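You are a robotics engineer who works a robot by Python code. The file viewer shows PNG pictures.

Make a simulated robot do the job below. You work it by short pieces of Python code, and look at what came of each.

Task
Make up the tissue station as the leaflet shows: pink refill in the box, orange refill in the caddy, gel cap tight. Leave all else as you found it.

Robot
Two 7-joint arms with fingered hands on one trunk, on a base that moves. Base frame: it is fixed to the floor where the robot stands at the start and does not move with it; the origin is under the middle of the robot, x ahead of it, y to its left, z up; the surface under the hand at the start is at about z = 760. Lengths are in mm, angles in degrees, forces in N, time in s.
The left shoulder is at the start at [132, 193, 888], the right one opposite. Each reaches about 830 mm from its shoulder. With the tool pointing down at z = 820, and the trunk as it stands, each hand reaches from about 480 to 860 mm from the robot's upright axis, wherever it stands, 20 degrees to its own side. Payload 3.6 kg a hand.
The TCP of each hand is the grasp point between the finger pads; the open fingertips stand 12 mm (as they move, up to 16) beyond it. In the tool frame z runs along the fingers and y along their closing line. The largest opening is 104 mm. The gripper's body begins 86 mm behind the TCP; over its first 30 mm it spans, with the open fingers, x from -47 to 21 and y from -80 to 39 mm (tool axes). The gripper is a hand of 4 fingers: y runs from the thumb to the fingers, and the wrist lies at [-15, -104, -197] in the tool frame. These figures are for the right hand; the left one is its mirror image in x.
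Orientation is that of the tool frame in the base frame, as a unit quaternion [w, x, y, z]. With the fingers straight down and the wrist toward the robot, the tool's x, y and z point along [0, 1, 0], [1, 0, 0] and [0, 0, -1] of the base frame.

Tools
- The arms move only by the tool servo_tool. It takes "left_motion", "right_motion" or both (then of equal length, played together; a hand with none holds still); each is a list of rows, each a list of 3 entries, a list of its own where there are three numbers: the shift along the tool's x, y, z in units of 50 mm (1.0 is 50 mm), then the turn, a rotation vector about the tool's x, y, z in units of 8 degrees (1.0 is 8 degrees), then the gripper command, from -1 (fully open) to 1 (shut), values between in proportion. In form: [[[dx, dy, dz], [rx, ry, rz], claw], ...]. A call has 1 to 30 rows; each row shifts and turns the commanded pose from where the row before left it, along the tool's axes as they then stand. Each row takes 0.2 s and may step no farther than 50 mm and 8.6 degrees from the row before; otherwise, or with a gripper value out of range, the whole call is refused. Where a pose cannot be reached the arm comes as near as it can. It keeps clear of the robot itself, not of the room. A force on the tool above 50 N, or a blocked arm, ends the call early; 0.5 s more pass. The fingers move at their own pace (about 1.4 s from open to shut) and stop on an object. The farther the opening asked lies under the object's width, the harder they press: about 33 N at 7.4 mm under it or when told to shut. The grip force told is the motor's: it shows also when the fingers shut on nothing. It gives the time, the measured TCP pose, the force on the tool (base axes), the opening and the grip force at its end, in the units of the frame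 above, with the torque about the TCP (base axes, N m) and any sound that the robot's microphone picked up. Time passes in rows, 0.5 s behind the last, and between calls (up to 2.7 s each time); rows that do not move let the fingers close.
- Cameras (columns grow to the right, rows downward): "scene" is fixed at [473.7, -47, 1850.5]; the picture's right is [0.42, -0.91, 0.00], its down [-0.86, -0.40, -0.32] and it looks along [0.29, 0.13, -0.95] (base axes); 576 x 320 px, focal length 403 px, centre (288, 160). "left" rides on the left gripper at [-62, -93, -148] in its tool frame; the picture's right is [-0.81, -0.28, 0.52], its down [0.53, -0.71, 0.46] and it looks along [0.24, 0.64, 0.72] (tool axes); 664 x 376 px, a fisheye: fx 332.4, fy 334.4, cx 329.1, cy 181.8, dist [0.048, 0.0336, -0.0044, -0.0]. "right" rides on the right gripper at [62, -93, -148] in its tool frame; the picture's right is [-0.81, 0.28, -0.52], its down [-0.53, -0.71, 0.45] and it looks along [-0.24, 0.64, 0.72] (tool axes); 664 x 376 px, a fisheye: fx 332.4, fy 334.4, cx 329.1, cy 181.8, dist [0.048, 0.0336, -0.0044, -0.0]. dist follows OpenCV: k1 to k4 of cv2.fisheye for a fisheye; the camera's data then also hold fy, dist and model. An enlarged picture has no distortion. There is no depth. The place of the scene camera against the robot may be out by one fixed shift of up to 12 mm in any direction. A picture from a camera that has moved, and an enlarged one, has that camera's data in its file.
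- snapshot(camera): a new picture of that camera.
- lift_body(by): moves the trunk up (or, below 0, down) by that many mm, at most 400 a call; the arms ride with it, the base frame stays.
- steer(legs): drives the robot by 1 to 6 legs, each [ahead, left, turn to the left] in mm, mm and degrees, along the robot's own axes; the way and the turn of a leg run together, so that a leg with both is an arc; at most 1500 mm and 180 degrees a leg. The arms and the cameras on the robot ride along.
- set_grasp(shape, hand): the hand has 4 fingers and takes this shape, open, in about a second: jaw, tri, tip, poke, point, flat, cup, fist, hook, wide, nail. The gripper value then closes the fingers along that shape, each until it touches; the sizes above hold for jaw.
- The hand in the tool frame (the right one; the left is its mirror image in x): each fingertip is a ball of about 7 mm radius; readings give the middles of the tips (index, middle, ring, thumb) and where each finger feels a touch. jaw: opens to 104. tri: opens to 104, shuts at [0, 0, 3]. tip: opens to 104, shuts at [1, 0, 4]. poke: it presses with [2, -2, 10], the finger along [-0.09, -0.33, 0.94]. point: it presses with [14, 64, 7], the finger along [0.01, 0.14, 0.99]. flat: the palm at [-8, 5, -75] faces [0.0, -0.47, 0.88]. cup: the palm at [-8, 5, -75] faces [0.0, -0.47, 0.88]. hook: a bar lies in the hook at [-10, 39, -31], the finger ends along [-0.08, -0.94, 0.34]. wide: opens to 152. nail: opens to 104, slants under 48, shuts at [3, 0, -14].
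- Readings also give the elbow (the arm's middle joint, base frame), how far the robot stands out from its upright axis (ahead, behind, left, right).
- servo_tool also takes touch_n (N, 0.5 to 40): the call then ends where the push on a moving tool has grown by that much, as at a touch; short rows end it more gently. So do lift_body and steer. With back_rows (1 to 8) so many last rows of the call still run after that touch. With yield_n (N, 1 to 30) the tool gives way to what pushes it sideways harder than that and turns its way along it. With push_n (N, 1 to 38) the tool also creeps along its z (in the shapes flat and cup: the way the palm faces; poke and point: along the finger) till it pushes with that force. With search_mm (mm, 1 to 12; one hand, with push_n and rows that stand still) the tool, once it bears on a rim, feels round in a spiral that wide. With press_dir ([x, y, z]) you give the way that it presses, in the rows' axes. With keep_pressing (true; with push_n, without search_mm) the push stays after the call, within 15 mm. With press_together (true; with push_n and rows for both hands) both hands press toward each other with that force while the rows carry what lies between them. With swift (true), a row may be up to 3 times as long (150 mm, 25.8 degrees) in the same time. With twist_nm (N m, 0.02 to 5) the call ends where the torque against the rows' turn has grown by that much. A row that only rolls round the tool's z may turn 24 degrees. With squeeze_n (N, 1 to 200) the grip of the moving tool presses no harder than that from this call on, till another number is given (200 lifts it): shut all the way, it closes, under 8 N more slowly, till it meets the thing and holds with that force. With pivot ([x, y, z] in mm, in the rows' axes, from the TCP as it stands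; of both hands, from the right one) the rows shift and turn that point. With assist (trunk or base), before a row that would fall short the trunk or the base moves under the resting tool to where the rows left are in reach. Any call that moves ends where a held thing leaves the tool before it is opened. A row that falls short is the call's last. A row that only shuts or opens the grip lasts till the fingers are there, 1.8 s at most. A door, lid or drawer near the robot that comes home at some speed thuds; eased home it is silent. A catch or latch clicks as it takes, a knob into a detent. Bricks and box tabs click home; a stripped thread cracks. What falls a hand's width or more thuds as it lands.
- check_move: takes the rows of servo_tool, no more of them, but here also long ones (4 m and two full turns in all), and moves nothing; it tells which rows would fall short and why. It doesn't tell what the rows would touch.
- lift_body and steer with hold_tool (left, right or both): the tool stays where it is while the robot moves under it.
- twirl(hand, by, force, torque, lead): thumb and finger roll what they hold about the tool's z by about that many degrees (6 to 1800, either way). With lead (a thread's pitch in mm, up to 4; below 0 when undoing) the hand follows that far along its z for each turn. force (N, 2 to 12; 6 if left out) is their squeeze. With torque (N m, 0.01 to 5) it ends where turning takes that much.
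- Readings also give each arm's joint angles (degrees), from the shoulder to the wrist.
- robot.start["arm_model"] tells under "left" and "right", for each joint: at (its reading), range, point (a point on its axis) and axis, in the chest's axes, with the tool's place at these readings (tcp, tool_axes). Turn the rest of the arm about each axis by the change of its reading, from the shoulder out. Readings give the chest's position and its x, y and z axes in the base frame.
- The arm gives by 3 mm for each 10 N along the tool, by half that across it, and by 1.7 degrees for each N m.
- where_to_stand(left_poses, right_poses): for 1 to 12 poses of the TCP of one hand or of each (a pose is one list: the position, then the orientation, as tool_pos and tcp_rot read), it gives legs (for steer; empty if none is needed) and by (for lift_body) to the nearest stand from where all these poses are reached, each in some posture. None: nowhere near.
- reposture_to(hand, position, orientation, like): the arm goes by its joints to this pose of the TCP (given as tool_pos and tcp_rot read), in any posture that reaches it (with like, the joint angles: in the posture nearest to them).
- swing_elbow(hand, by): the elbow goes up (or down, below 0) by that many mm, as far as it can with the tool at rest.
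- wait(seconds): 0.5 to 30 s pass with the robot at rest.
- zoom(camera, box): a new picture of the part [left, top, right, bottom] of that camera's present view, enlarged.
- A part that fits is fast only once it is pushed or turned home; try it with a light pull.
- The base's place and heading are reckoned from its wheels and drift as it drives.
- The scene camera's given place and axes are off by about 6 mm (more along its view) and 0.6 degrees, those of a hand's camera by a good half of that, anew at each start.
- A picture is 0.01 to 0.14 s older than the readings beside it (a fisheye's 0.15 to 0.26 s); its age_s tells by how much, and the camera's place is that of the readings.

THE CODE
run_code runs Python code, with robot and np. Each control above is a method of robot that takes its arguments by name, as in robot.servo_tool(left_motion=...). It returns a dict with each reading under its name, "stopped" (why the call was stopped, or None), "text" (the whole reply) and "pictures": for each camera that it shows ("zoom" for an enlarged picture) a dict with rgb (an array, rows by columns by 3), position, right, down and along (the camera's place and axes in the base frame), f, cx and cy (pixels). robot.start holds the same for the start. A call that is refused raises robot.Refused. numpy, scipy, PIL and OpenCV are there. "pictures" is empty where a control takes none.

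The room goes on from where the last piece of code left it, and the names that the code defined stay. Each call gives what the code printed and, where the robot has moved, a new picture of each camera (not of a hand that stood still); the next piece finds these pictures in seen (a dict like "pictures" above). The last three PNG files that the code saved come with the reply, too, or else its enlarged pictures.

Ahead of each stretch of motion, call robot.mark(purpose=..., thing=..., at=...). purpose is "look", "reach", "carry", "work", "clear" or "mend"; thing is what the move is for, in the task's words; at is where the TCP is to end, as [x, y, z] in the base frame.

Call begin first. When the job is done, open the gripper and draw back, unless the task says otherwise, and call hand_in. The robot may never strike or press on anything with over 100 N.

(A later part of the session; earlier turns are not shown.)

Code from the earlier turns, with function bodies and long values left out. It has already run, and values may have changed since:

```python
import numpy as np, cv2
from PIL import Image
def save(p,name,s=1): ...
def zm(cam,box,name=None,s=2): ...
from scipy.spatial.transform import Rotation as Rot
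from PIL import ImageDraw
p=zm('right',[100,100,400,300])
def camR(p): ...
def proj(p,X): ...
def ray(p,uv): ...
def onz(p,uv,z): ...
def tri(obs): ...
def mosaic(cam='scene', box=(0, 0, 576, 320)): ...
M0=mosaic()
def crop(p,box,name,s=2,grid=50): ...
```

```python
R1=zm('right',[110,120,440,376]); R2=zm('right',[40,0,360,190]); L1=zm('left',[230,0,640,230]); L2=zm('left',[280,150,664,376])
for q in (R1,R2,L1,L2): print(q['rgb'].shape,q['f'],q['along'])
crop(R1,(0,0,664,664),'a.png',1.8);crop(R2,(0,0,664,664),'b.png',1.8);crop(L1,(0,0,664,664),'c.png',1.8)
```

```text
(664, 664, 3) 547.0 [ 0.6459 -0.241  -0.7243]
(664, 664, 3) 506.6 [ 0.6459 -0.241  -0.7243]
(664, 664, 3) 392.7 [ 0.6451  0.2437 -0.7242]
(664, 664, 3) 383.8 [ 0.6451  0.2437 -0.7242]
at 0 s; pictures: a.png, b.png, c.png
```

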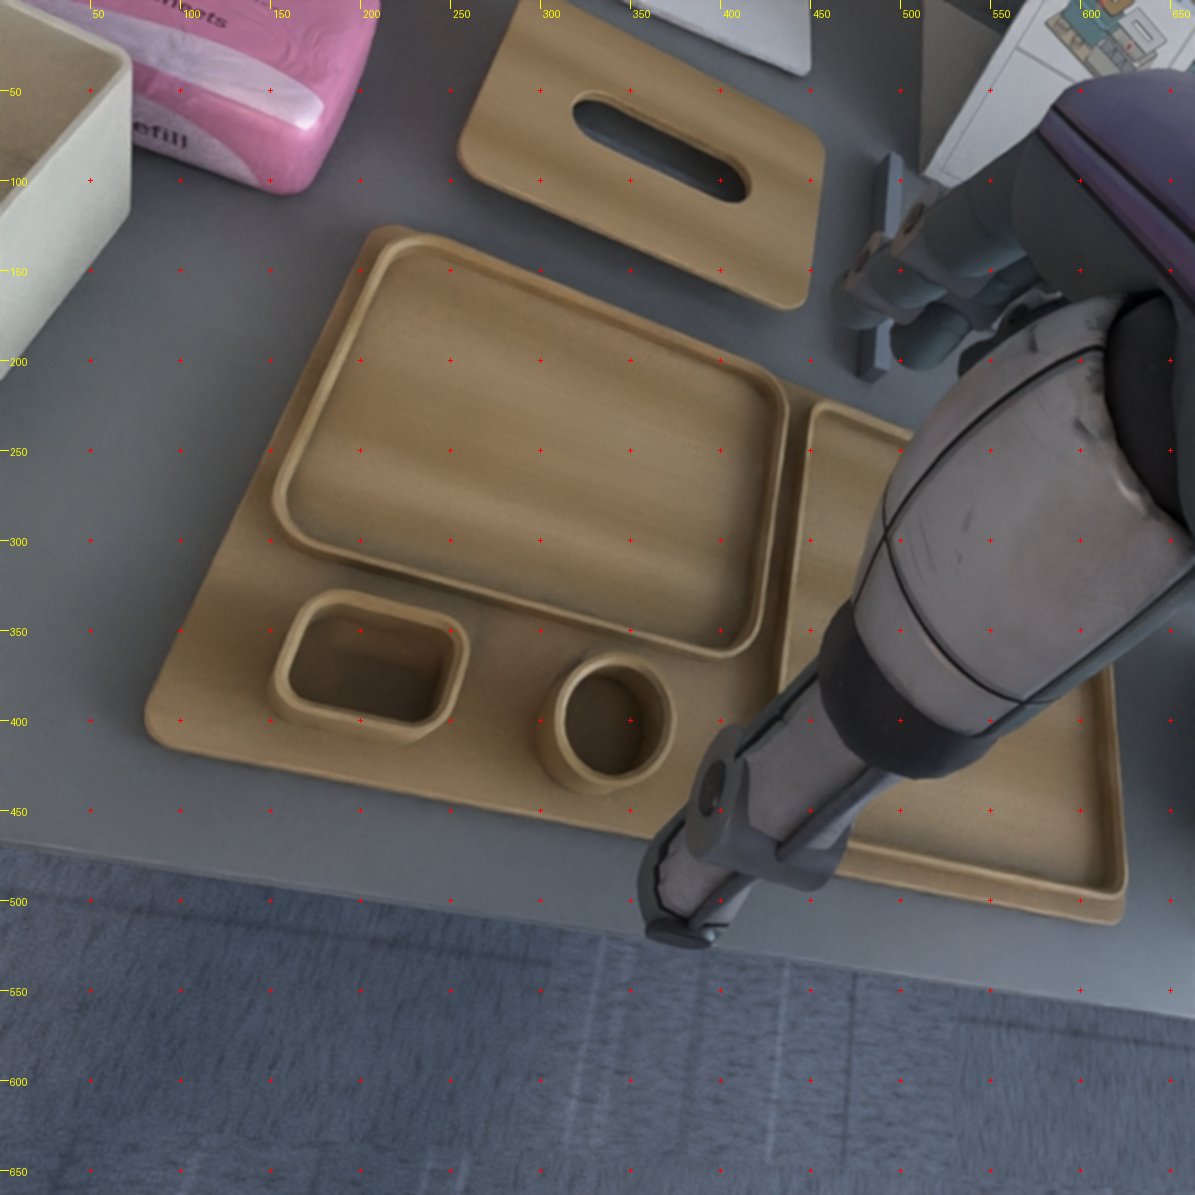

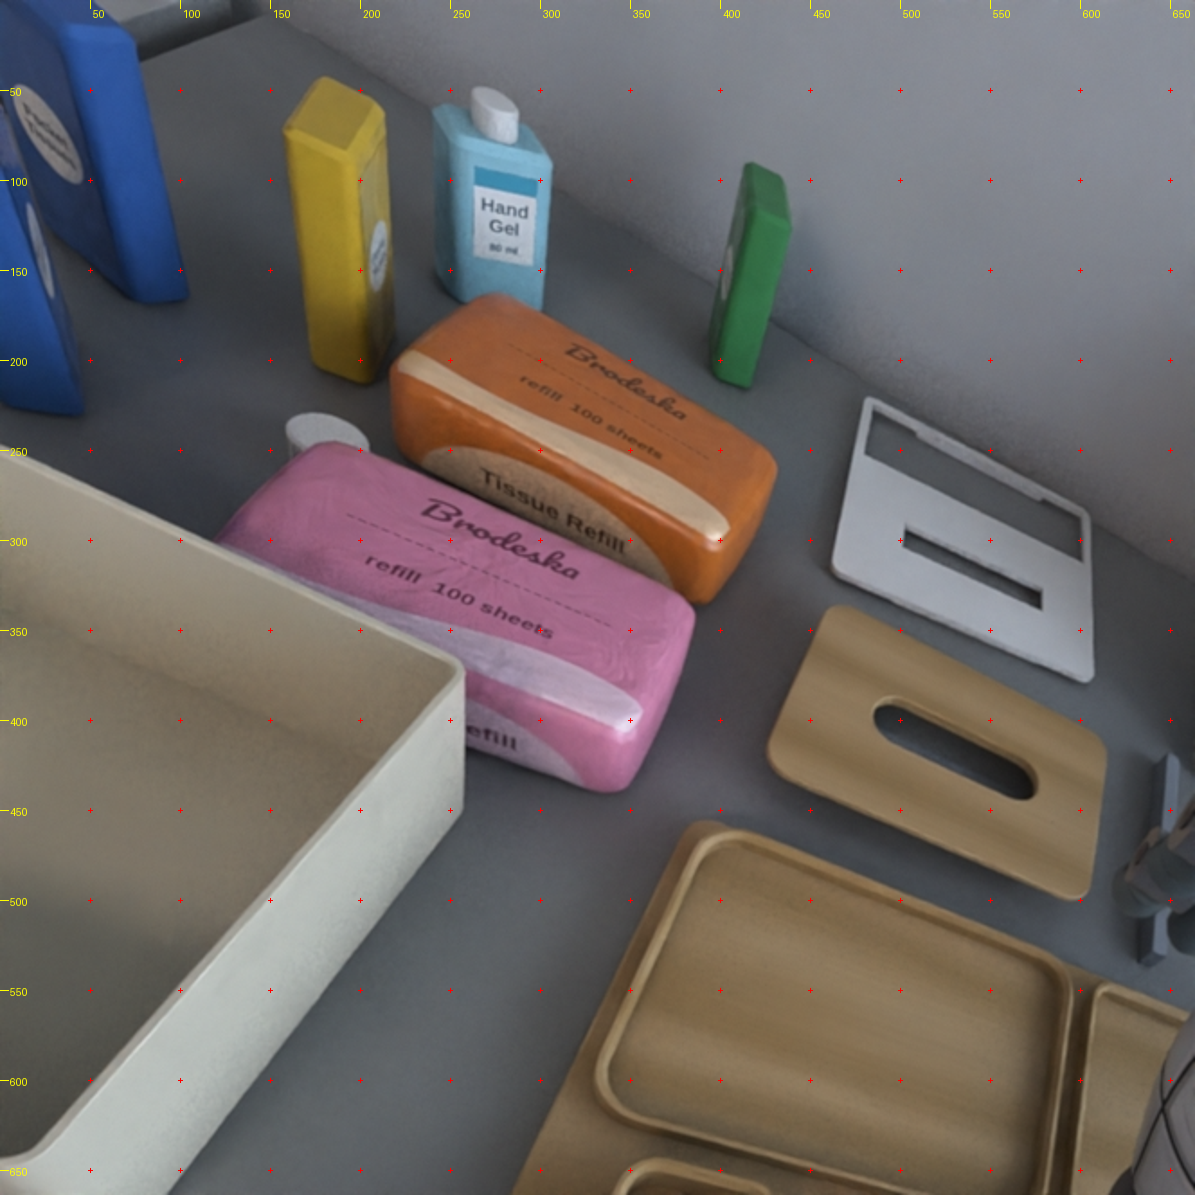

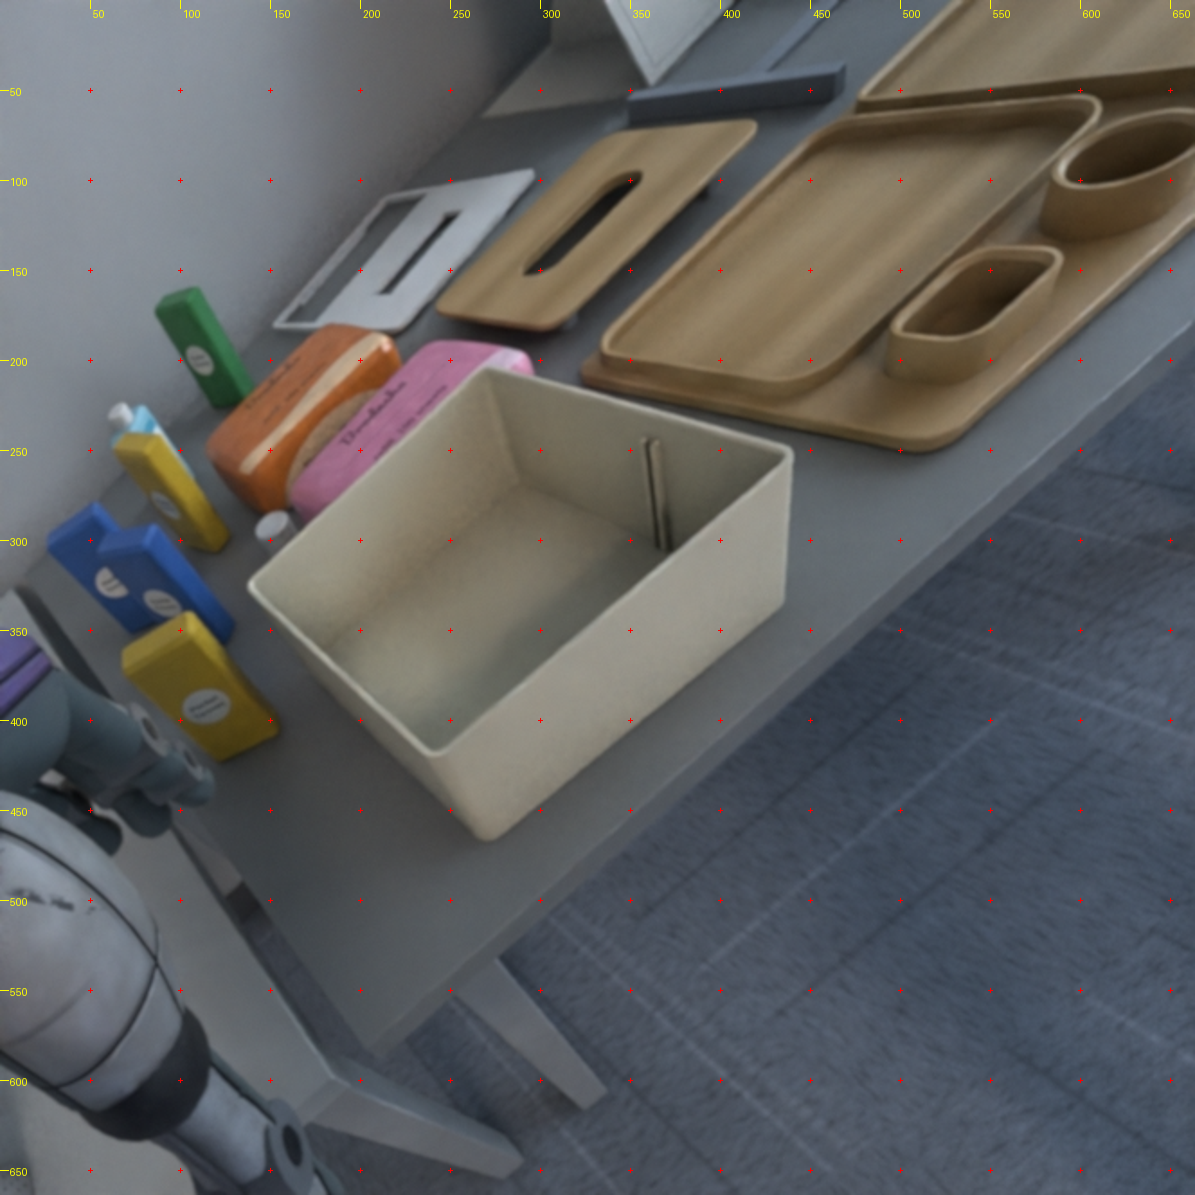

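```python
def hires(cam,S=3,tile=(170,130),step=(130,100),box=None):
    base=robot.snapshot(camera=cam)['pictures'][cam]
    h,w=base['rgb'].shape[:2]
    if box is None: box=(0,0,w,h)
    P=dict(base);P['f']=base['f']*S;P['fy']=base['fy']*S;P['cx']=base['cx']*S;P['cy']=base['cy']*S
    gx,gy=np.meshgrid(np.arange(w*S),np.arange(h*S))
    x=(gx-P['cx'])/P['f'];y=(gy-P['cy'])/P['fy'];td=np.hypot(x,y)+1e-9;th=td.copy();k=P['dist']
    for _ in range(12): th=td/(1+k[0]*th**2+k[1]*th**4+k[2]*th**6)
    a=(x/td*np.tan(th)).astype(np.float32);b=(y/td*np.tan(th)).astype(np.float32)
    out=cv2.warpAffine(np.asarray(base['rgb']).astype(np.float32),np.array([[S,0,0],[0,S,0.]]),(w*S,h*S))*1e-3;wt=np.ones((h*S,w*S,1),np.float32)*1e-3
    xs=sorted(set(list(range(box[0],max(box[2]-tile[0],box[0])+1,step[0]))+[max(box[2]-tile[0],0)]));ys=sorted(set(list(range(box[1],max(box[3]-tile[1],box[1])+1,step[1]))+[max(box[3]-tile[1],0)]))
    for x0 in xs:
        for y0 in ys:
            q=zm(cam,[x0,y0,x0+tile[0],y0+tile[1]]);hh,ww_=q['rgb'].shape[:2]
            ww=np.minimum.outer(np.minimum(np.arange(hh),np.arange(hh)[::-1]),np.minimum(np.arange(ww_),np.arange(ww_)[::-1])).astype(np.float32)+0.01
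            mx=a*q['f']+q['cx'];my=b*q['f']+q['cy']
            B=cv2.remap(ww,mx,my,cv2.INTER_LINEAR)[...,None]
            out+=cv2.remap(np.asarray(q['rgb']).astype(np.float32),mx,my,cv2.INTER_LINEAR,borderMode=cv2.BORDER_REPLICATE)*B;wt+=B
    P['rgb']=(out/wt).clip(0,255).astype('uint8');return P
import time;t0=time.time()
HR0=hires('right');HL0=hires('left');print(time.time()-t0)
TH=np.radians(12.0)
def T2B(X,th=None):
    th=TH if th is None else th
    X=np.asarray(X,float);c,s=np.cos(th),np.sin(th)
    return np.stack([c*X[...,0]-s*X[...,1],s*X[...,0]+c*X[...,1],X[...,2]],-1)
def B2T(X): return T2B(X,-TH)
def ortho(p,z,ur,vr,res,name=None,grid=50,conv=T2B,gain=1.0):
    # picture up = +u, picture left = +v
    us=np.arange(ur[1],ur[0],-res);vs=np.arange(vr[1],vr[0],-res)
    V,U=np.meshgrid(vs,us);X=np.stack([U,V,np.full_like(U,z,dtype=float)],-1)
    uv=proj(p,conv(X) if conv else X).astype(np.float32)
    im=cv2.remap(np.asarray(p['rgb']).astype('uint8'),uv[...,0],uv[...,1],cv2.INTER_CUBIC)
    if gain!=1: im=(im*float(gain)).clip(0,255).astype('uint8')
    if name is None: return im
    I=Image.fromarray(im);d=ImageDraw.Draw(I)
    for u in range(int(np.ceil(ur[0]/grid)*grid),int(ur[1]),grid):
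        Y=(ur[1]-u)/res;d.text((2,Y-5),str(u),fill=(255,255,0))
        for v in range(int(np.ceil(vr[0]/grid)*grid),int(vr[1]),grid):
            Xp=(vr[1]-v)/res;d.line([(Xp-3,Y),(Xp+3,Y)],fill=(255,0,0));d.line([(Xp,Y-3),(Xp,Y+3)],fill=(255,0,0))
    for v in range(int(np.ceil(vr[0]/grid)*grid),int(vr[1]),grid): d.text(((vr[1]-v)/res-8,2),str(v),fill=(255,255,0))
    if name!='': I.save(name)
    return I
ortho(M0,760,(480,1200),(-780,460),0.75,'a.png')
ortho(HR0,760,(480,1200),(-780,460),0.75,'b.png')
ortho(HL0,760,(480,1200),(-780,460),0.75,'c.png')
```

```text
286.441454410553
at 0 s; pictures: a.png, b.png, c.png
```

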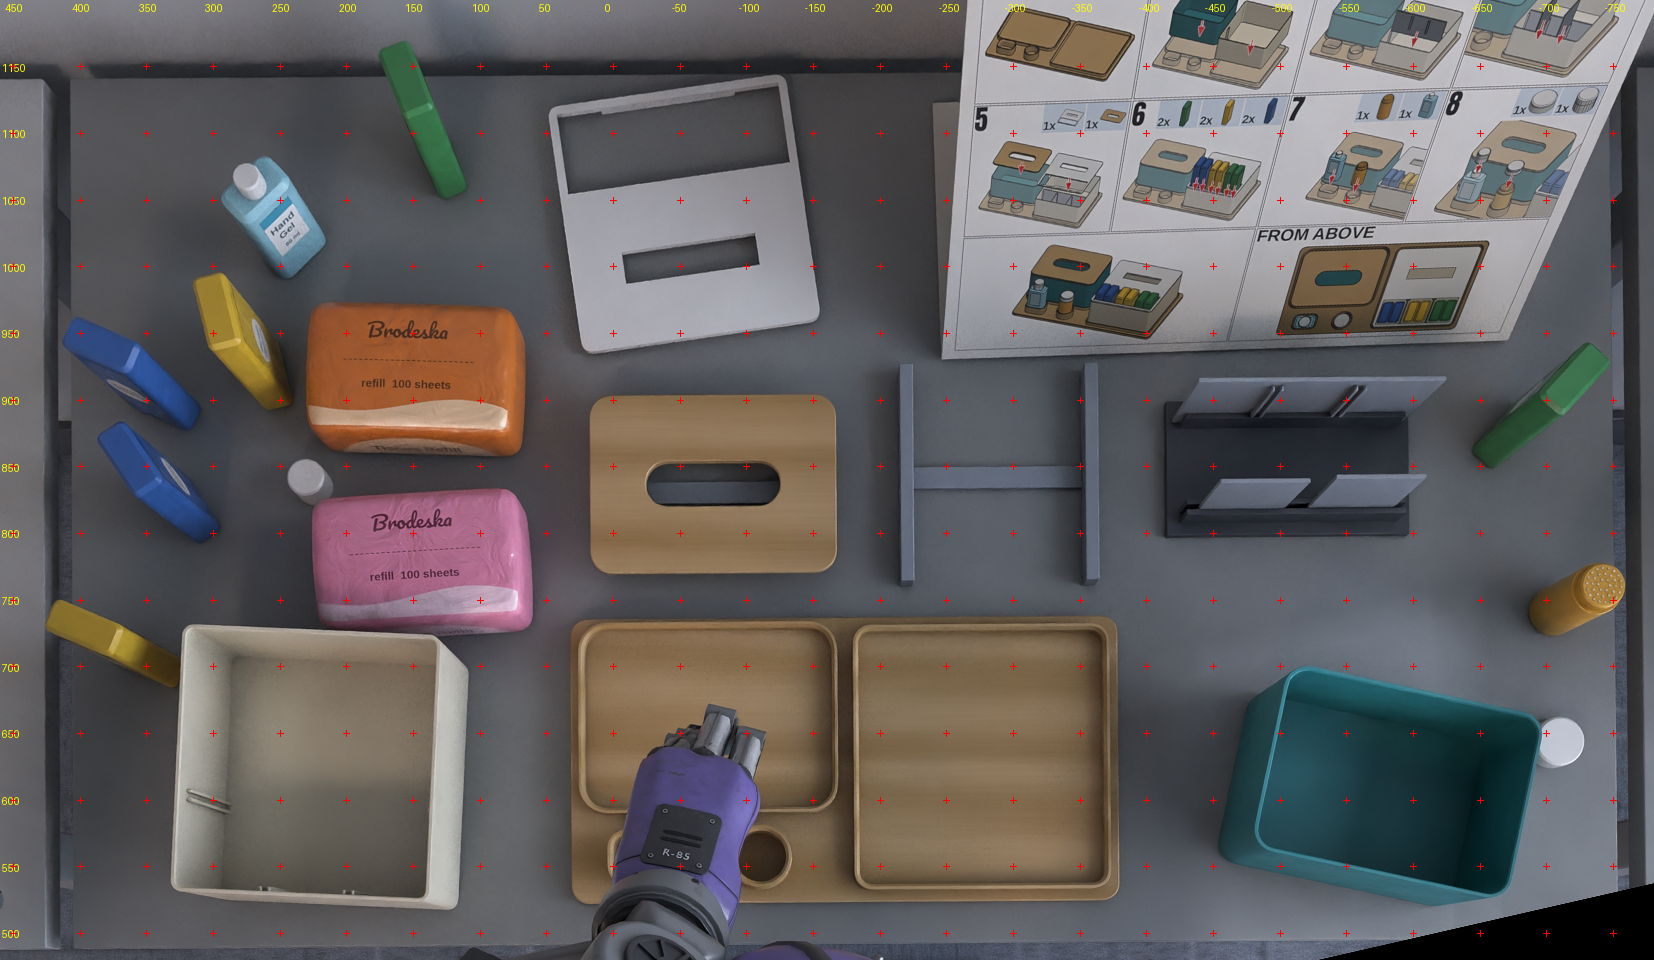

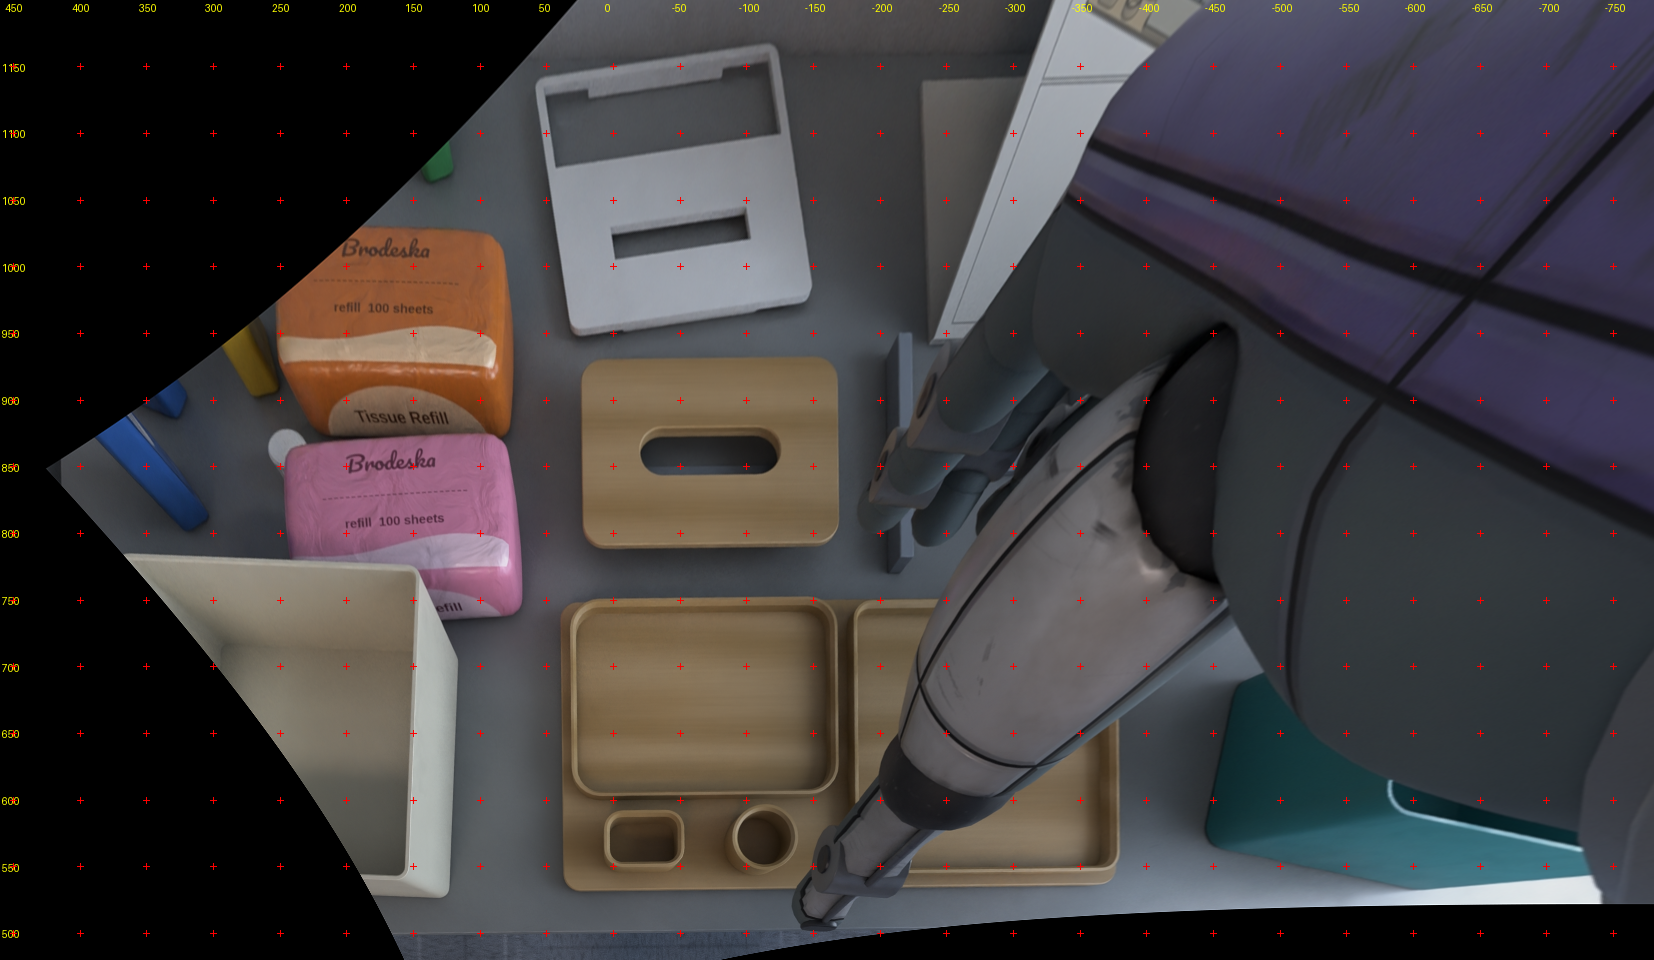

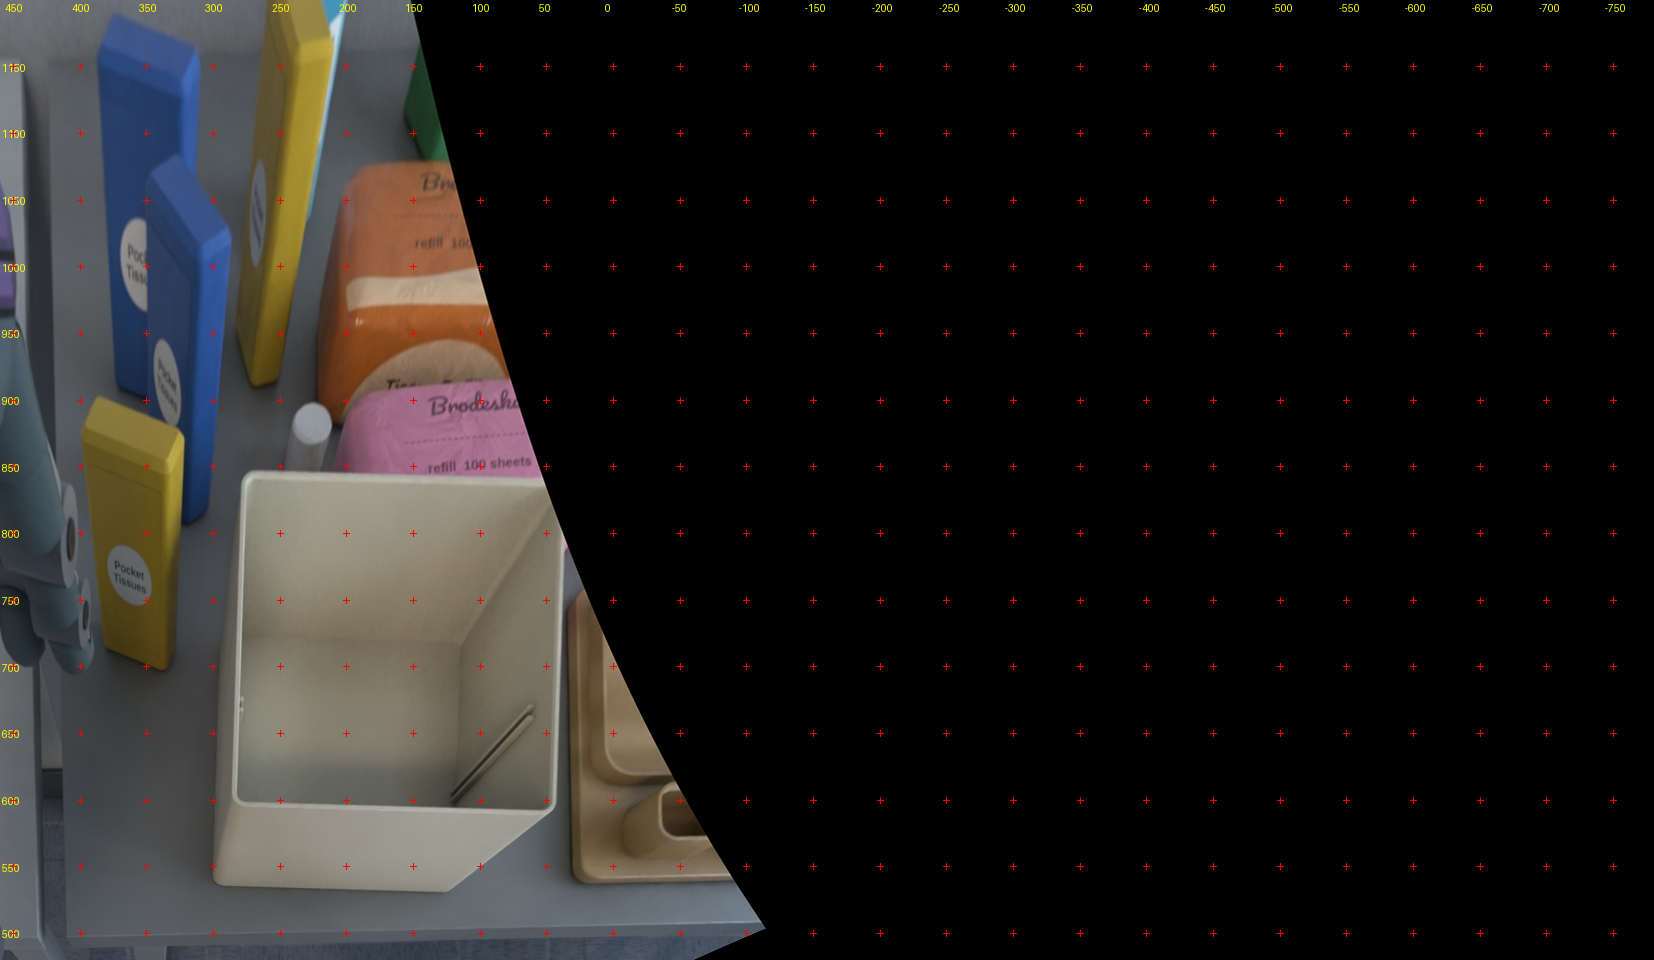

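```python
def Rdown(yaw):  # tool straight down, tool y along heading yaw (deg, base)
    a=np.radians(yaw);y=np.array([np.cos(a),np.sin(a),0]);z=np.array([0,0,-1.]);return np.stack([np.cross(y,z),y,z],1)
def quat(R):
    q=Rot.from_matrix(R).as_quat();return [float(q[3]),float(q[0]),float(q[1]),float(q[2])]
def Rq(q): return Rot.from_quat([q[1],q[2],q[3],q[0]]).as_matrix()
def pose(Xt,yaw): return [float(a) for a in T2B(Xt)]+quat(Rdown(yaw+12))
t0=time.time()
for nm,kw in [('green far',dict(left_poses=[pose([1095,145,850],20)])),('caddy',dict(left_poses=[pose([620,120,820],90),pose([640,-270,830],0)])),('box',dict(right_poses=[pose([620,-480,820],90),pose([670,-60,830],0)]))]:
    r=robot.where_to_stand(**kw);print(nm,r['text'],time.time()-t0)
print([m for m in dir(robot) if not m.startswith('_')])
```

```text
green far legs: [[375.0, 0.0, 0.0]]
by: 0.0 0.43224048614501953
caddy legs: [[75.0, -75.0, 0.0]]
by: 100.0 0.624931812286377
box legs: [[225.0, 0.0, 0.0]]
by: 0.0 0.8252131938934326
['Refused', 'start']
at 0 s; pictures: scene
```

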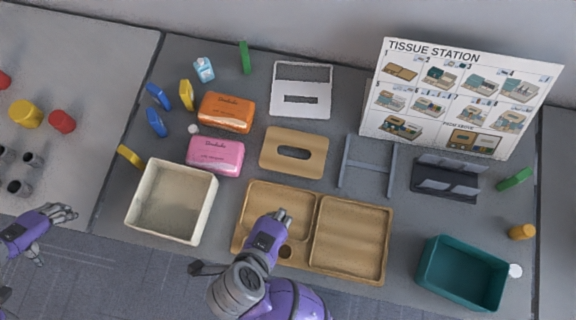

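```python
for u in [900,1000,1100,1150,1200,1300,1500]:
    r=robot.where_to_stand(left_poses=[pose([u,145,850],0)]);print(u,r['text'].replace('\n',' '))
print(r.keys())
def rows_to(P0,R0,P1,R1,g,n=1):
    dl=R0.T@(np.asarray(P1)-P0)/50;rv=np.degrees(Rot.from_matrix(R0.T@R1).as_rotvec())/8
    return [[dl.tolist(),rv.tolist(),g]]
S=robot.start
r=robot.check_move(left_motion=rows_to(np.array(S['left_tool_pos']),Rq(S['left_tcp_rot']),T2B([620,120,820]),Rdown(12),-1));print(r['text']);print(r.keys())
r=robot.check_move(left_motion=rows_to(np.array(S['left_tool_pos']),Rq(S['left_tcp_rot']),T2B([560,-270,850]),Rdown(12),-1));print(r['text'])
r=robot.check_move(left_motion=rows_to(np.array(S['left_tool_pos']),Rq(S['left_tcp_rot']),T2B([400,100,800]),Rdown(12+170),-1));print(r['text'])
```

```text
900 legs: [[225.0, 0.0, 0.0]] by: 0.0
1000 legs: [[300.0, 0.0, 0.0]] by: 0.0
1100 legs: [[375.0, 75.0, 0.0]] by: 100.0
1150 legs: [[450.0, 0.0, 0.0]] by: 100.0
1200 legs: [[450.0, 75.0, 0.0], [0.0, 0.0, -15.0]] by: 200.0
1300 legs: None by: None
1500 legs: None by: None
dict_keys(['stopped', 'text', 'legs', 'by', 'pictures'])
every row is in reach
left fingertips at the last pose, as now bent (base frame): [[640.0, 254.0, 815.0], [638.0, 270.0, 814.0], [635.0, 287.0, 818.0], [525.0, 235.0, 816.0]]
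dict_keys(['stopped', 'text', 'every row is in reach', 'left fingertips at the last pose, as now bent (base frame)', 'pictures'])
left hand would fall short: row 1 (row 1: joint 2 at its end (1 is at the shoulder); short by 222.0 mm and 3.0 degrees; the last pose is in reach with the trunk moved by 50.0 mm; with assist the robot looks for a place from which the rows are in reach)
left fingertips at the last pose, as now bent (base frame): [[663.0, -140.0, 844.0], [660.0, -124.0, 843.0], [658.0, -107.0, 847.0], [547.0, -159.0, 846.0]]
every row is in reach
left fingertips at the last pose, as now bent (base frame): [[313.0, 186.0, 795.0], [313.0, 169.0, 794.0], [312.0, 152.0, 798.0], [430.0, 184.0, 796.0]]
at 0 s; pictures: scene
```

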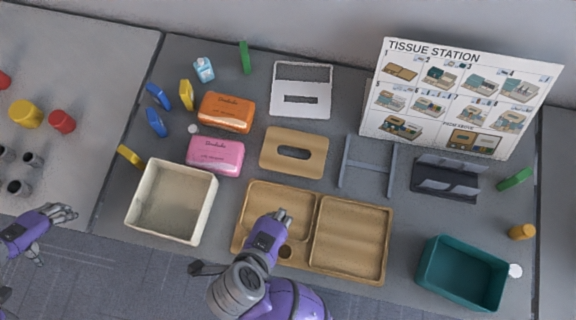

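```python
def patch(p,C,half,res,ax=None):
    n=int(half/res);g=np.arange(-n,n+1)*res
    A,B=np.meshgrid(g,g)
    e1,e2=(np.array([0,-1.,0]),np.array([-1.,0,0])) if ax is None else ax
    X=np.asarray(C,float)+A[...,None]*e1+B[...,None]*e2
    uv=proj(p,T2B(X)).astype(np.float32)
    return cv2.remap(np.asarray(p['rgb']).astype('uint8'),uv[...,0],uv[...,1],cv2.INTER_CUBIC)
def feat(im,s=1.5):
    g=cv2.GaussianBlur(np.log(im.astype(np.float32)+15),(0,0),s)
    gx=cv2.Sobel(g,cv2.CV_32F,1,0);gy=cv2.Sobel(g,cv2.CV_32F,0,1)
    return np.dstack([gx.sum(2),gy.sum(2)])
def match(pa,Ca,pb,Cb,half=20,search=25,res=0.4,ax=None,s=1.5):
    # template around Ca in pa, sought round Cb in pb; gives point (table frame, on the plane) in pb
    a=patch(pa,Ca,half,res,ax);b=patch(pb,Cb,half+search,res,ax)
    c=cv2.matchTemplate(feat(b,s),feat(a,s),cv2.TM_CCORR_NORMED)
    _,mx,_,(ix,iy)=cv2.minMaxLoc(c);fx,fy=float(ix),float(iy)
    if 0<ix<c.shape[1]-1: fx+=0.5*(c[iy,ix-1]-c[iy,ix+1])/(c[iy,ix-1]-2*c[iy,ix]+c[iy,ix+1])
    if 0<iy<c.shape[0]-1: fy+=0.5*(c[iy-1,ix]-c[iy+1,ix])/(c[iy-1,ix]-2*c[iy,ix]+c[iy+1,ix])
    m=(c.shape[0]-1)/2
    e1,e2=(np.array([0,-1.,0]),np.array([-1.,0,0])) if ax is None else ax
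    return np.asarray(Cb,float)+(fx-m)*res*e1+(fy-m)*res*e2,mx,a,b[iy:iy+a.shape[0],ix:ix+a.shape[1]]
def atz(p,uv760,z):  # point read off the z=760 ortho, moved along its ray to height z
    return B2T(onz(p,proj(p,T2B([uv760[0],uv760[1],760])),z))
LM0={'or_B':((952,170),812,16),'or_sh':((912,135),812,16),'pk_B':((808,165),812,16),'pk_sh':((770,130),812,16),
 'wl_s1':((998,-9),769,16),'wl_s2':((1013,-108),769,16),'wl_w1':((1055,33),769,16),'wl_w2':((1079,-132),769,16),'wl_c1':((938,20),769,16),'wl_c2':((962,-152),769,16),
 'wd1':((900,12),782,16),'wd2':((900,-162),782,16),'wd3':((775,12),782,16),'wd4':((775,-162),782,16),
 'tr1':((726,20),778,18),'tr2':((728,-175),778,20),'tr3':((527,27),766,14),'tr4':((538,-368),778,16),'tr5':((597,17),778,14),
 'lf1':((932,-247),763,12),'lf2':((1123,-240),762,14),'H1':((927,-220),776,10),'H2':((765,-220),776,10),
 'cd1':((722,133),835,12),'cd2':((528,141),835,12),'cd3':((535,330),835,12),'cd4':((730,320),835,12),'cap':((840,230),782,14),'tb1':((490,404),760,20),'tb2':((1140,407),760,20)}
tiles=[];OBS0={}
for k,(uv,z,h) in LM0.items():
    C=atz(M0,uv,z);OBS0[k]={'s':proj(M0,T2B(C))}
    line=k+' '+str(C.round(1))
    row=[cv2.resize(patch(M0,C,h,0.4),(90,90))]
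    for nm,P in (('r',HR0),('l',HL0)):
        Cb=C+[11,7,0];q=proj(P,T2B(Cb))
        if not(20<q[0]<1970 and 20<q[1]<1110): row.append(np.zeros((90,90,3),'uint8'));continue
        X,sc,a,b=match(M0,C,P,Cb,h,12);OBS0[k][nm]=proj(P,T2B(X));OBS0[k][nm+'sc']=sc
        line+=f'  {nm} {(X-C)[:2].round(1)} {sc:.2f}';row.append(cv2.resize(b,(90,90)))
    print(line);t=np.vstack(row).copy();cv2.putText(t,k,(2,12),0,0.45,(255,255,0),1);tiles.append(t)
Image.fromarray(np.vstack([np.hstack(tiles[:15]),np.hstack(tiles[15:30])])).save('a.png')
```

```text
or_B [928.2 155.  812. ]
or_sh [890.1 121.7 812. ]  r [11.5  9.4] 0.93
pk_B [791.1 150.2 812. ]  r [9.9 8.9] 0.82  l [20.5  4.4] 0.76
pk_sh [754.9 116.9 812. ]  r [10.   8.4] 0.93  l [20.2  7.7] 0.40
wl_s1 [993.5 -10.1 769. ]  r [6.7 9.2] 0.70
wl_s2 [1008.4 -108.3  769. ]  r [10.8 10.7] 0.57
wl_w1 [1050.    31.5  769. ]  r [10.9 10.4] 0.95
wl_w2 [1073.8 -132.1  769. ]  r [12.   9.7] 0.88
wl_c1 [934.   18.6 769. ]  r [6.  9.1] 0.88
wl_c2 [ 957.8 -151.9  769. ]  r [7.3 9.6] 0.80
wd1 [891.    8.8 782. ]  r [9.6 8.9] 0.62
wd2 [ 891.  -161.6  782. ]  r [11.1  9. ] 0.85
wd3 [768.5   8.8 782. ]  r [7.2 8.2] 0.85
wd4 [ 768.5 -161.6  782. ]  r [9.8 8.6] 0.89
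tr1 [721.5  17.3 778. ]  r [8.9 8.2] 0.81
tr2 [ 723.5 -174.5  778. ]  r [9.8 8.2] 0.78
tr3 [526.6  26.1 766. ]  r [9.1 6.9] 0.92  l [12.5  6.2] 0.65
tr4 [ 536.6 -364.3  778. ]  r [10.7  8.8] 0.69
tr5 [594.6  14.3 778. ]  r [8.9 7.9] 0.88  l [16.3  2.2] 0.58
lf1 [ 930.7 -246.7  763. ]  r [12.8  5.9] 0.57
lf2 [1121.8 -239.8  762. ]  r [14.4  9.2] 0.82
H1 [ 920.1 -218.9  776. ]  r [10.9  9.5] 0.79
H2 [ 760.4 -218.9  776. ]  r [9.2 9.3] 0.76
cd1 [703.5 113.9 835. ]  r [11.3  9.1] 0.38
cd2 [522.9 121.4 835. ]  r [8.8 7.3] 0.88  l [18.2 -5. ] 0.46
cd3 [529.4 297.4 835. ]  l [16.2  0.4] 0.59
cd4 [711.  288.1 835. ]  l [23.   2.6] 0.84
cap [832.2 222.4 782. ]  r [7.1 8.7] 0.70  l [13.  10.4] 0.71
tb1 [490. 404. 760.]  l [8.6 8.3] 0.32
tb2 [1140.  407.  760.]  l [-1. 19.] 0.31
at 0 s; pictures: a.png
```

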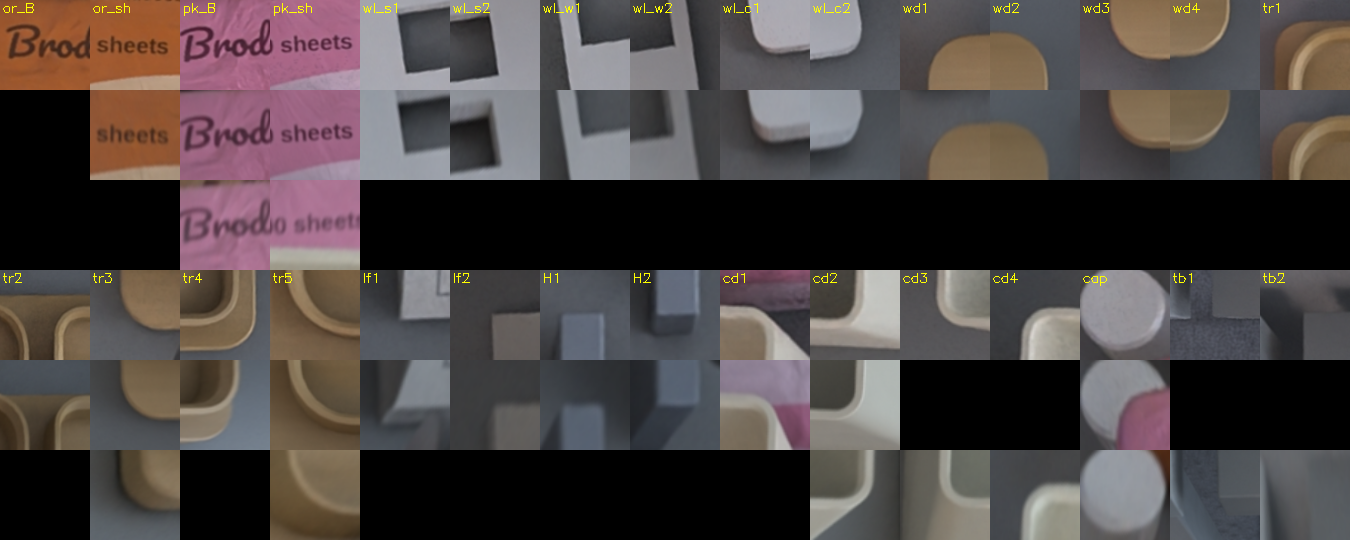

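```python
from scipy.optimize import least_squares
np.set_printoptions(precision=1,suppress=True,linewidth=160)
def Rz(d): return Rot.from_euler('z',d,degrees=True).as_matrix()
def Rv(v): return Rot.from_rotvec(np.radians(np.asarray(v,float))).as_matrix()
CAL={'scene':np.zeros(6),'left':np.zeros(6),'right':np.zeros(6)}
ST={0:{'c':np.zeros(3),'p':np.zeros(3)}}   # stand: correction (du,dv,dtheta) about the robot's place p (table frame)
cur=0
def b2w(X,st=None,c=None):
    s=ST[cur if st is None else st];c=s['c'] if c is None else c
    return (np.asarray(X,float)@Rz(-12).T-s['p'])@Rz(c[2]).T+s['p']+[c[0],c[1],0]
def w2b(X,st=None):
    s=ST[cur if st is None else st];c=s['c']
    return ((np.asarray(X,float)-s['p']-[c[0],c[1],0])@Rz(-c[2]).T+s['p'])@Rz(12).T
def Rbw(st=None,c=None):
    c=ST[cur if st is None else st]['c'] if c is None else c;return Rz(c[2]-12)
def tag(p,cam,st=None):
    p=dict(p);p['cam']=cam;p['st']=cur if st is None else st;return p
def W(p,cal=None,c=None):
    # the picture with its camera corrected and given in the table frame
    cal=CAL[p['cam']] if cal is None else cal
    Rc=camR(p);pos=np.asarray(p['position'],float)+Rc.T@cal[:3];Rc=Rv(cal[3:]).T@Rc
    if p['cam']=='scene': pos=Rz(-12)@pos;Rc=Rc@Rz(-12).T
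    else: pos=b2w(pos,p['st'],c);Rc=Rc@Rbw(p['st'],c).T
    q=dict(p);q['position']=pos;q['right'],q['down'],q['along']=Rc;return q
M0=tag(M0,'scene',0);HR0=tag(HR0,'right',0);HL0=tag(HL0,'left',0)
R1,R2=tag(R1,'right',0),tag(R2,'right',0);L1,L2=tag(L1,'left',0),tag(L2,'left',0)
def patch(p,C,half,res,ax=None):
    n=int(round(half/res));g=np.arange(-n,n+1)*res
    A,B=np.meshgrid(g,g)
    e1,e2=(np.array([0,-1.,0]),np.array([-1.,0,0])) if ax is None else ax
    X=np.asarray(C,float)+A[...,None]*e1+B[...,None]*e2
    uv=proj(W(p),X).astype(np.float32)
    return cv2.remap(np.asarray(p['rgb']).astype('uint8'),uv[...,0],uv[...,1],cv2.INTER_CUBIC)
def ort(p,z,ur,vr,res,name='',grid=10,gain=1.0): return ortho(W(p),z,ur,vr,res,name,grid,None,gain)
def side(ims,name,vert=False):
    if vert: o=Image.new('RGB',(max(i.width for i in ims),sum(i.height+4 for i in ims)))
    else: o=Image.new('RGB',(sum(i.width+4 for i in ims),max(i.height for i in ims)))
    k=0
    for i in ims: o.paste(i,(0,k) if vert else (k,0));k+=(i.height if vert else i.width)+4
    o.save(name)
PTS={};OBS=[];ZG={};ZP={};FIXP={}   # landmarks, observations (name,pic,uv,sigma mm), same-height groups, height priors
def BA(free_st=(),verbose=True,extra=None):
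    names=[k for k in PTS if sum(o[0]==k for o in OBS)>0];idx={k:i for i,k in enumerate(names)}
    sts=[s for s in ST if s!=0]
    x0=np.concatenate([CAL['scene'],CAL['left'],CAL['right']]+[ST[s]['c'] for s in sts]+[PTS[k] for k in names])
    pics={}
    for k,p,uv,sg in OBS:
        d=camR(p)@ray(p,uv);pics.setdefault(id(p),[p,[],[],[]]);e=pics[id(p)];e[1].append(idx[k]);e[2].append(d);e[3].append(sg)
    n0=18+3*len(sts)
    def un(x): return {'scene':x[:6],'left':x[6:12],'right':x[12:18]},{**{s:x[18+3*i:21+3*i] for i,s in enumerate(sts)},0:np.zeros(3)},x[n0:].reshape(-1,3)
    def res(x,rep=False):
        cal,sc,X=un(x);out=[];rp=[]
        for p,ii,dd,sg in pics.values():
            q=W(p,cal[p['cam']],sc[p['st']]);Rc=np.array([q['right'],q['down'],q['along']])
            c=(X[ii]-q['position'])@Rc.T;e=np.cross(c,np.array(dd));out.append((e/np.array(sg)[:,None]).ravel())
            if rep: rp+=[(names[i],p['cam'],p['st'],round(float(np.linalg.norm(a)),1)) for i,a in zip(ii,e)]
        if rep: return rp
        out+=[cal['scene']/[8,8,10,.4,.4,.4],cal['left']/[2,2,2.5,.25,.25,.25],cal['right']/[2,2,2.5,.25,.25,.25]]
        for s in sts: out.append(sc[s]/[20,20,2])
        for g in ZG.values():
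            z=np.array([X[idx[k],2] for k in g if k in idx]);out.append((z-z.mean())/0.3)
        for k,(z,s) in ZP.items():
            if k in idx: out.append([(X[idx[k],2]-z)/s])
        if extra: out.append(extra(cal,sc,{k:X[i] for k,i in idx.items()}))
        return np.concatenate(out)
    r=least_squares(res,x0,loss='soft_l1',f_scale=1.5,x_scale='jac',max_nfev=40)
    cal,sc,X=un(r.x)
    for k in CAL: CAL[k]=cal[k].copy()
    for s in sts: ST[s]['c']=sc[s].copy()
    for k,i in idx.items(): PTS[k]=X[i].copy()
    if verbose:
        print({k:[round(float(a),2) for a in v] for k,v in CAL.items()},{s:[round(float(a),2) for a in ST[s]['c']] for s in sts})
        rp=res(r.x,True);print('rms',np.sqrt(np.mean([a[3]**2 for a in rp])).round(2),'worst',sorted(rp,key=lambda a:-a[3])[:6])
good={'r':['or_sh','pk_B','pk_sh','wl_w1','wl_w2','wd1','wd2','tr2','tr3','tr4','tr5','lf2','H1','cd2'],'l':['pk_B','cd2','cd3','cd4','tr3']}
for k in set(good['r']+good['l']):
    PTS[k]=B2T(onz(M0,OBS0[k]['s'],LM0[k][1]))+[9.5,8.5,0];OBS.append((k,M0,OBS0[k]['s'],0.4))
    if k in good['r']: OBS.append((k,HR0,OBS0[k]['r'],0.5))
    if k in good['l']: OBS.append((k,HL0,OBS0[k]['l'],0.8))
ZG={'pk':['pk_B','pk_sh','or_sh'],'wl':['wl_w1','wl_w2'],'wd':['wd1','wd2'],'tr':['tr2','tr4','tr5'],'cd':['cd2','cd3','cd4']};ZP={'lf2':(762,3)}
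BA()
for k in sorted(PTS): print(k,PTS[k])
print(W(M0)['position'])
```

```text
{'scene': [-4.84, -2.4, 2.78, 0.45, -0.04, -0.27], 'left': [0.87, 1.14, 0.19, -0.09, 0.13, 0.21], 'right': [0.86, -0.86, 0.13, -0.08, -0.06, 0.02]} {}
rms 0.19 worst [('pk_B', 'left', 0, 0.5), ('cd2', 'left', 0, 0.5), ('cd3', 'left', 0, 0.4), ('tr2', 'right', 0, 0.3), ('tr5', 'right', 0, 0.3), ('tr3', 'left', 0, 0.3)]
H1 [ 932.1 -210.3  775.1]
cd2 [530.9 125.7 843.4]
cd3 [536.5 300.  843.4]
cd4 [716.9 292.4 843.4]
lf2 [1134.4 -230.4  762.7]
or_sh [898.6 129.9 815. ]
pk_B [799.3 157.8 814.9]
pk_sh [763.2 124.2 814.9]
tr2 [ 734.4 -166.9  777. ]
tr3 [536.4  33.  764.3]
tr4 [ 547.9 -357.3  777. ]
tr5 [604.4  21.8 777. ]
wd1 [901.3  17.6 782.1]
wd2 [ 902.2 -153.1  782.1]
wl_w1 [1061.5   41.4  768.8]
wl_w2 [1086.1 -122.7  768.8]
[ 455.6 -139.  1848.6]
at 0 s; pictures: none, as the robot has not moved
```

```python
ort(M0,843.4,(515,735),(95,320),0.2,'a.png',10)
ort(M0,777,(520,755),(-385,55),0.27,'b.png',10)
ort(HR0,790,(520,620),(-150,50),0.2,'c.png',10)
```

```text
at 0 s; pictures: a.png, b.png, c.png
```

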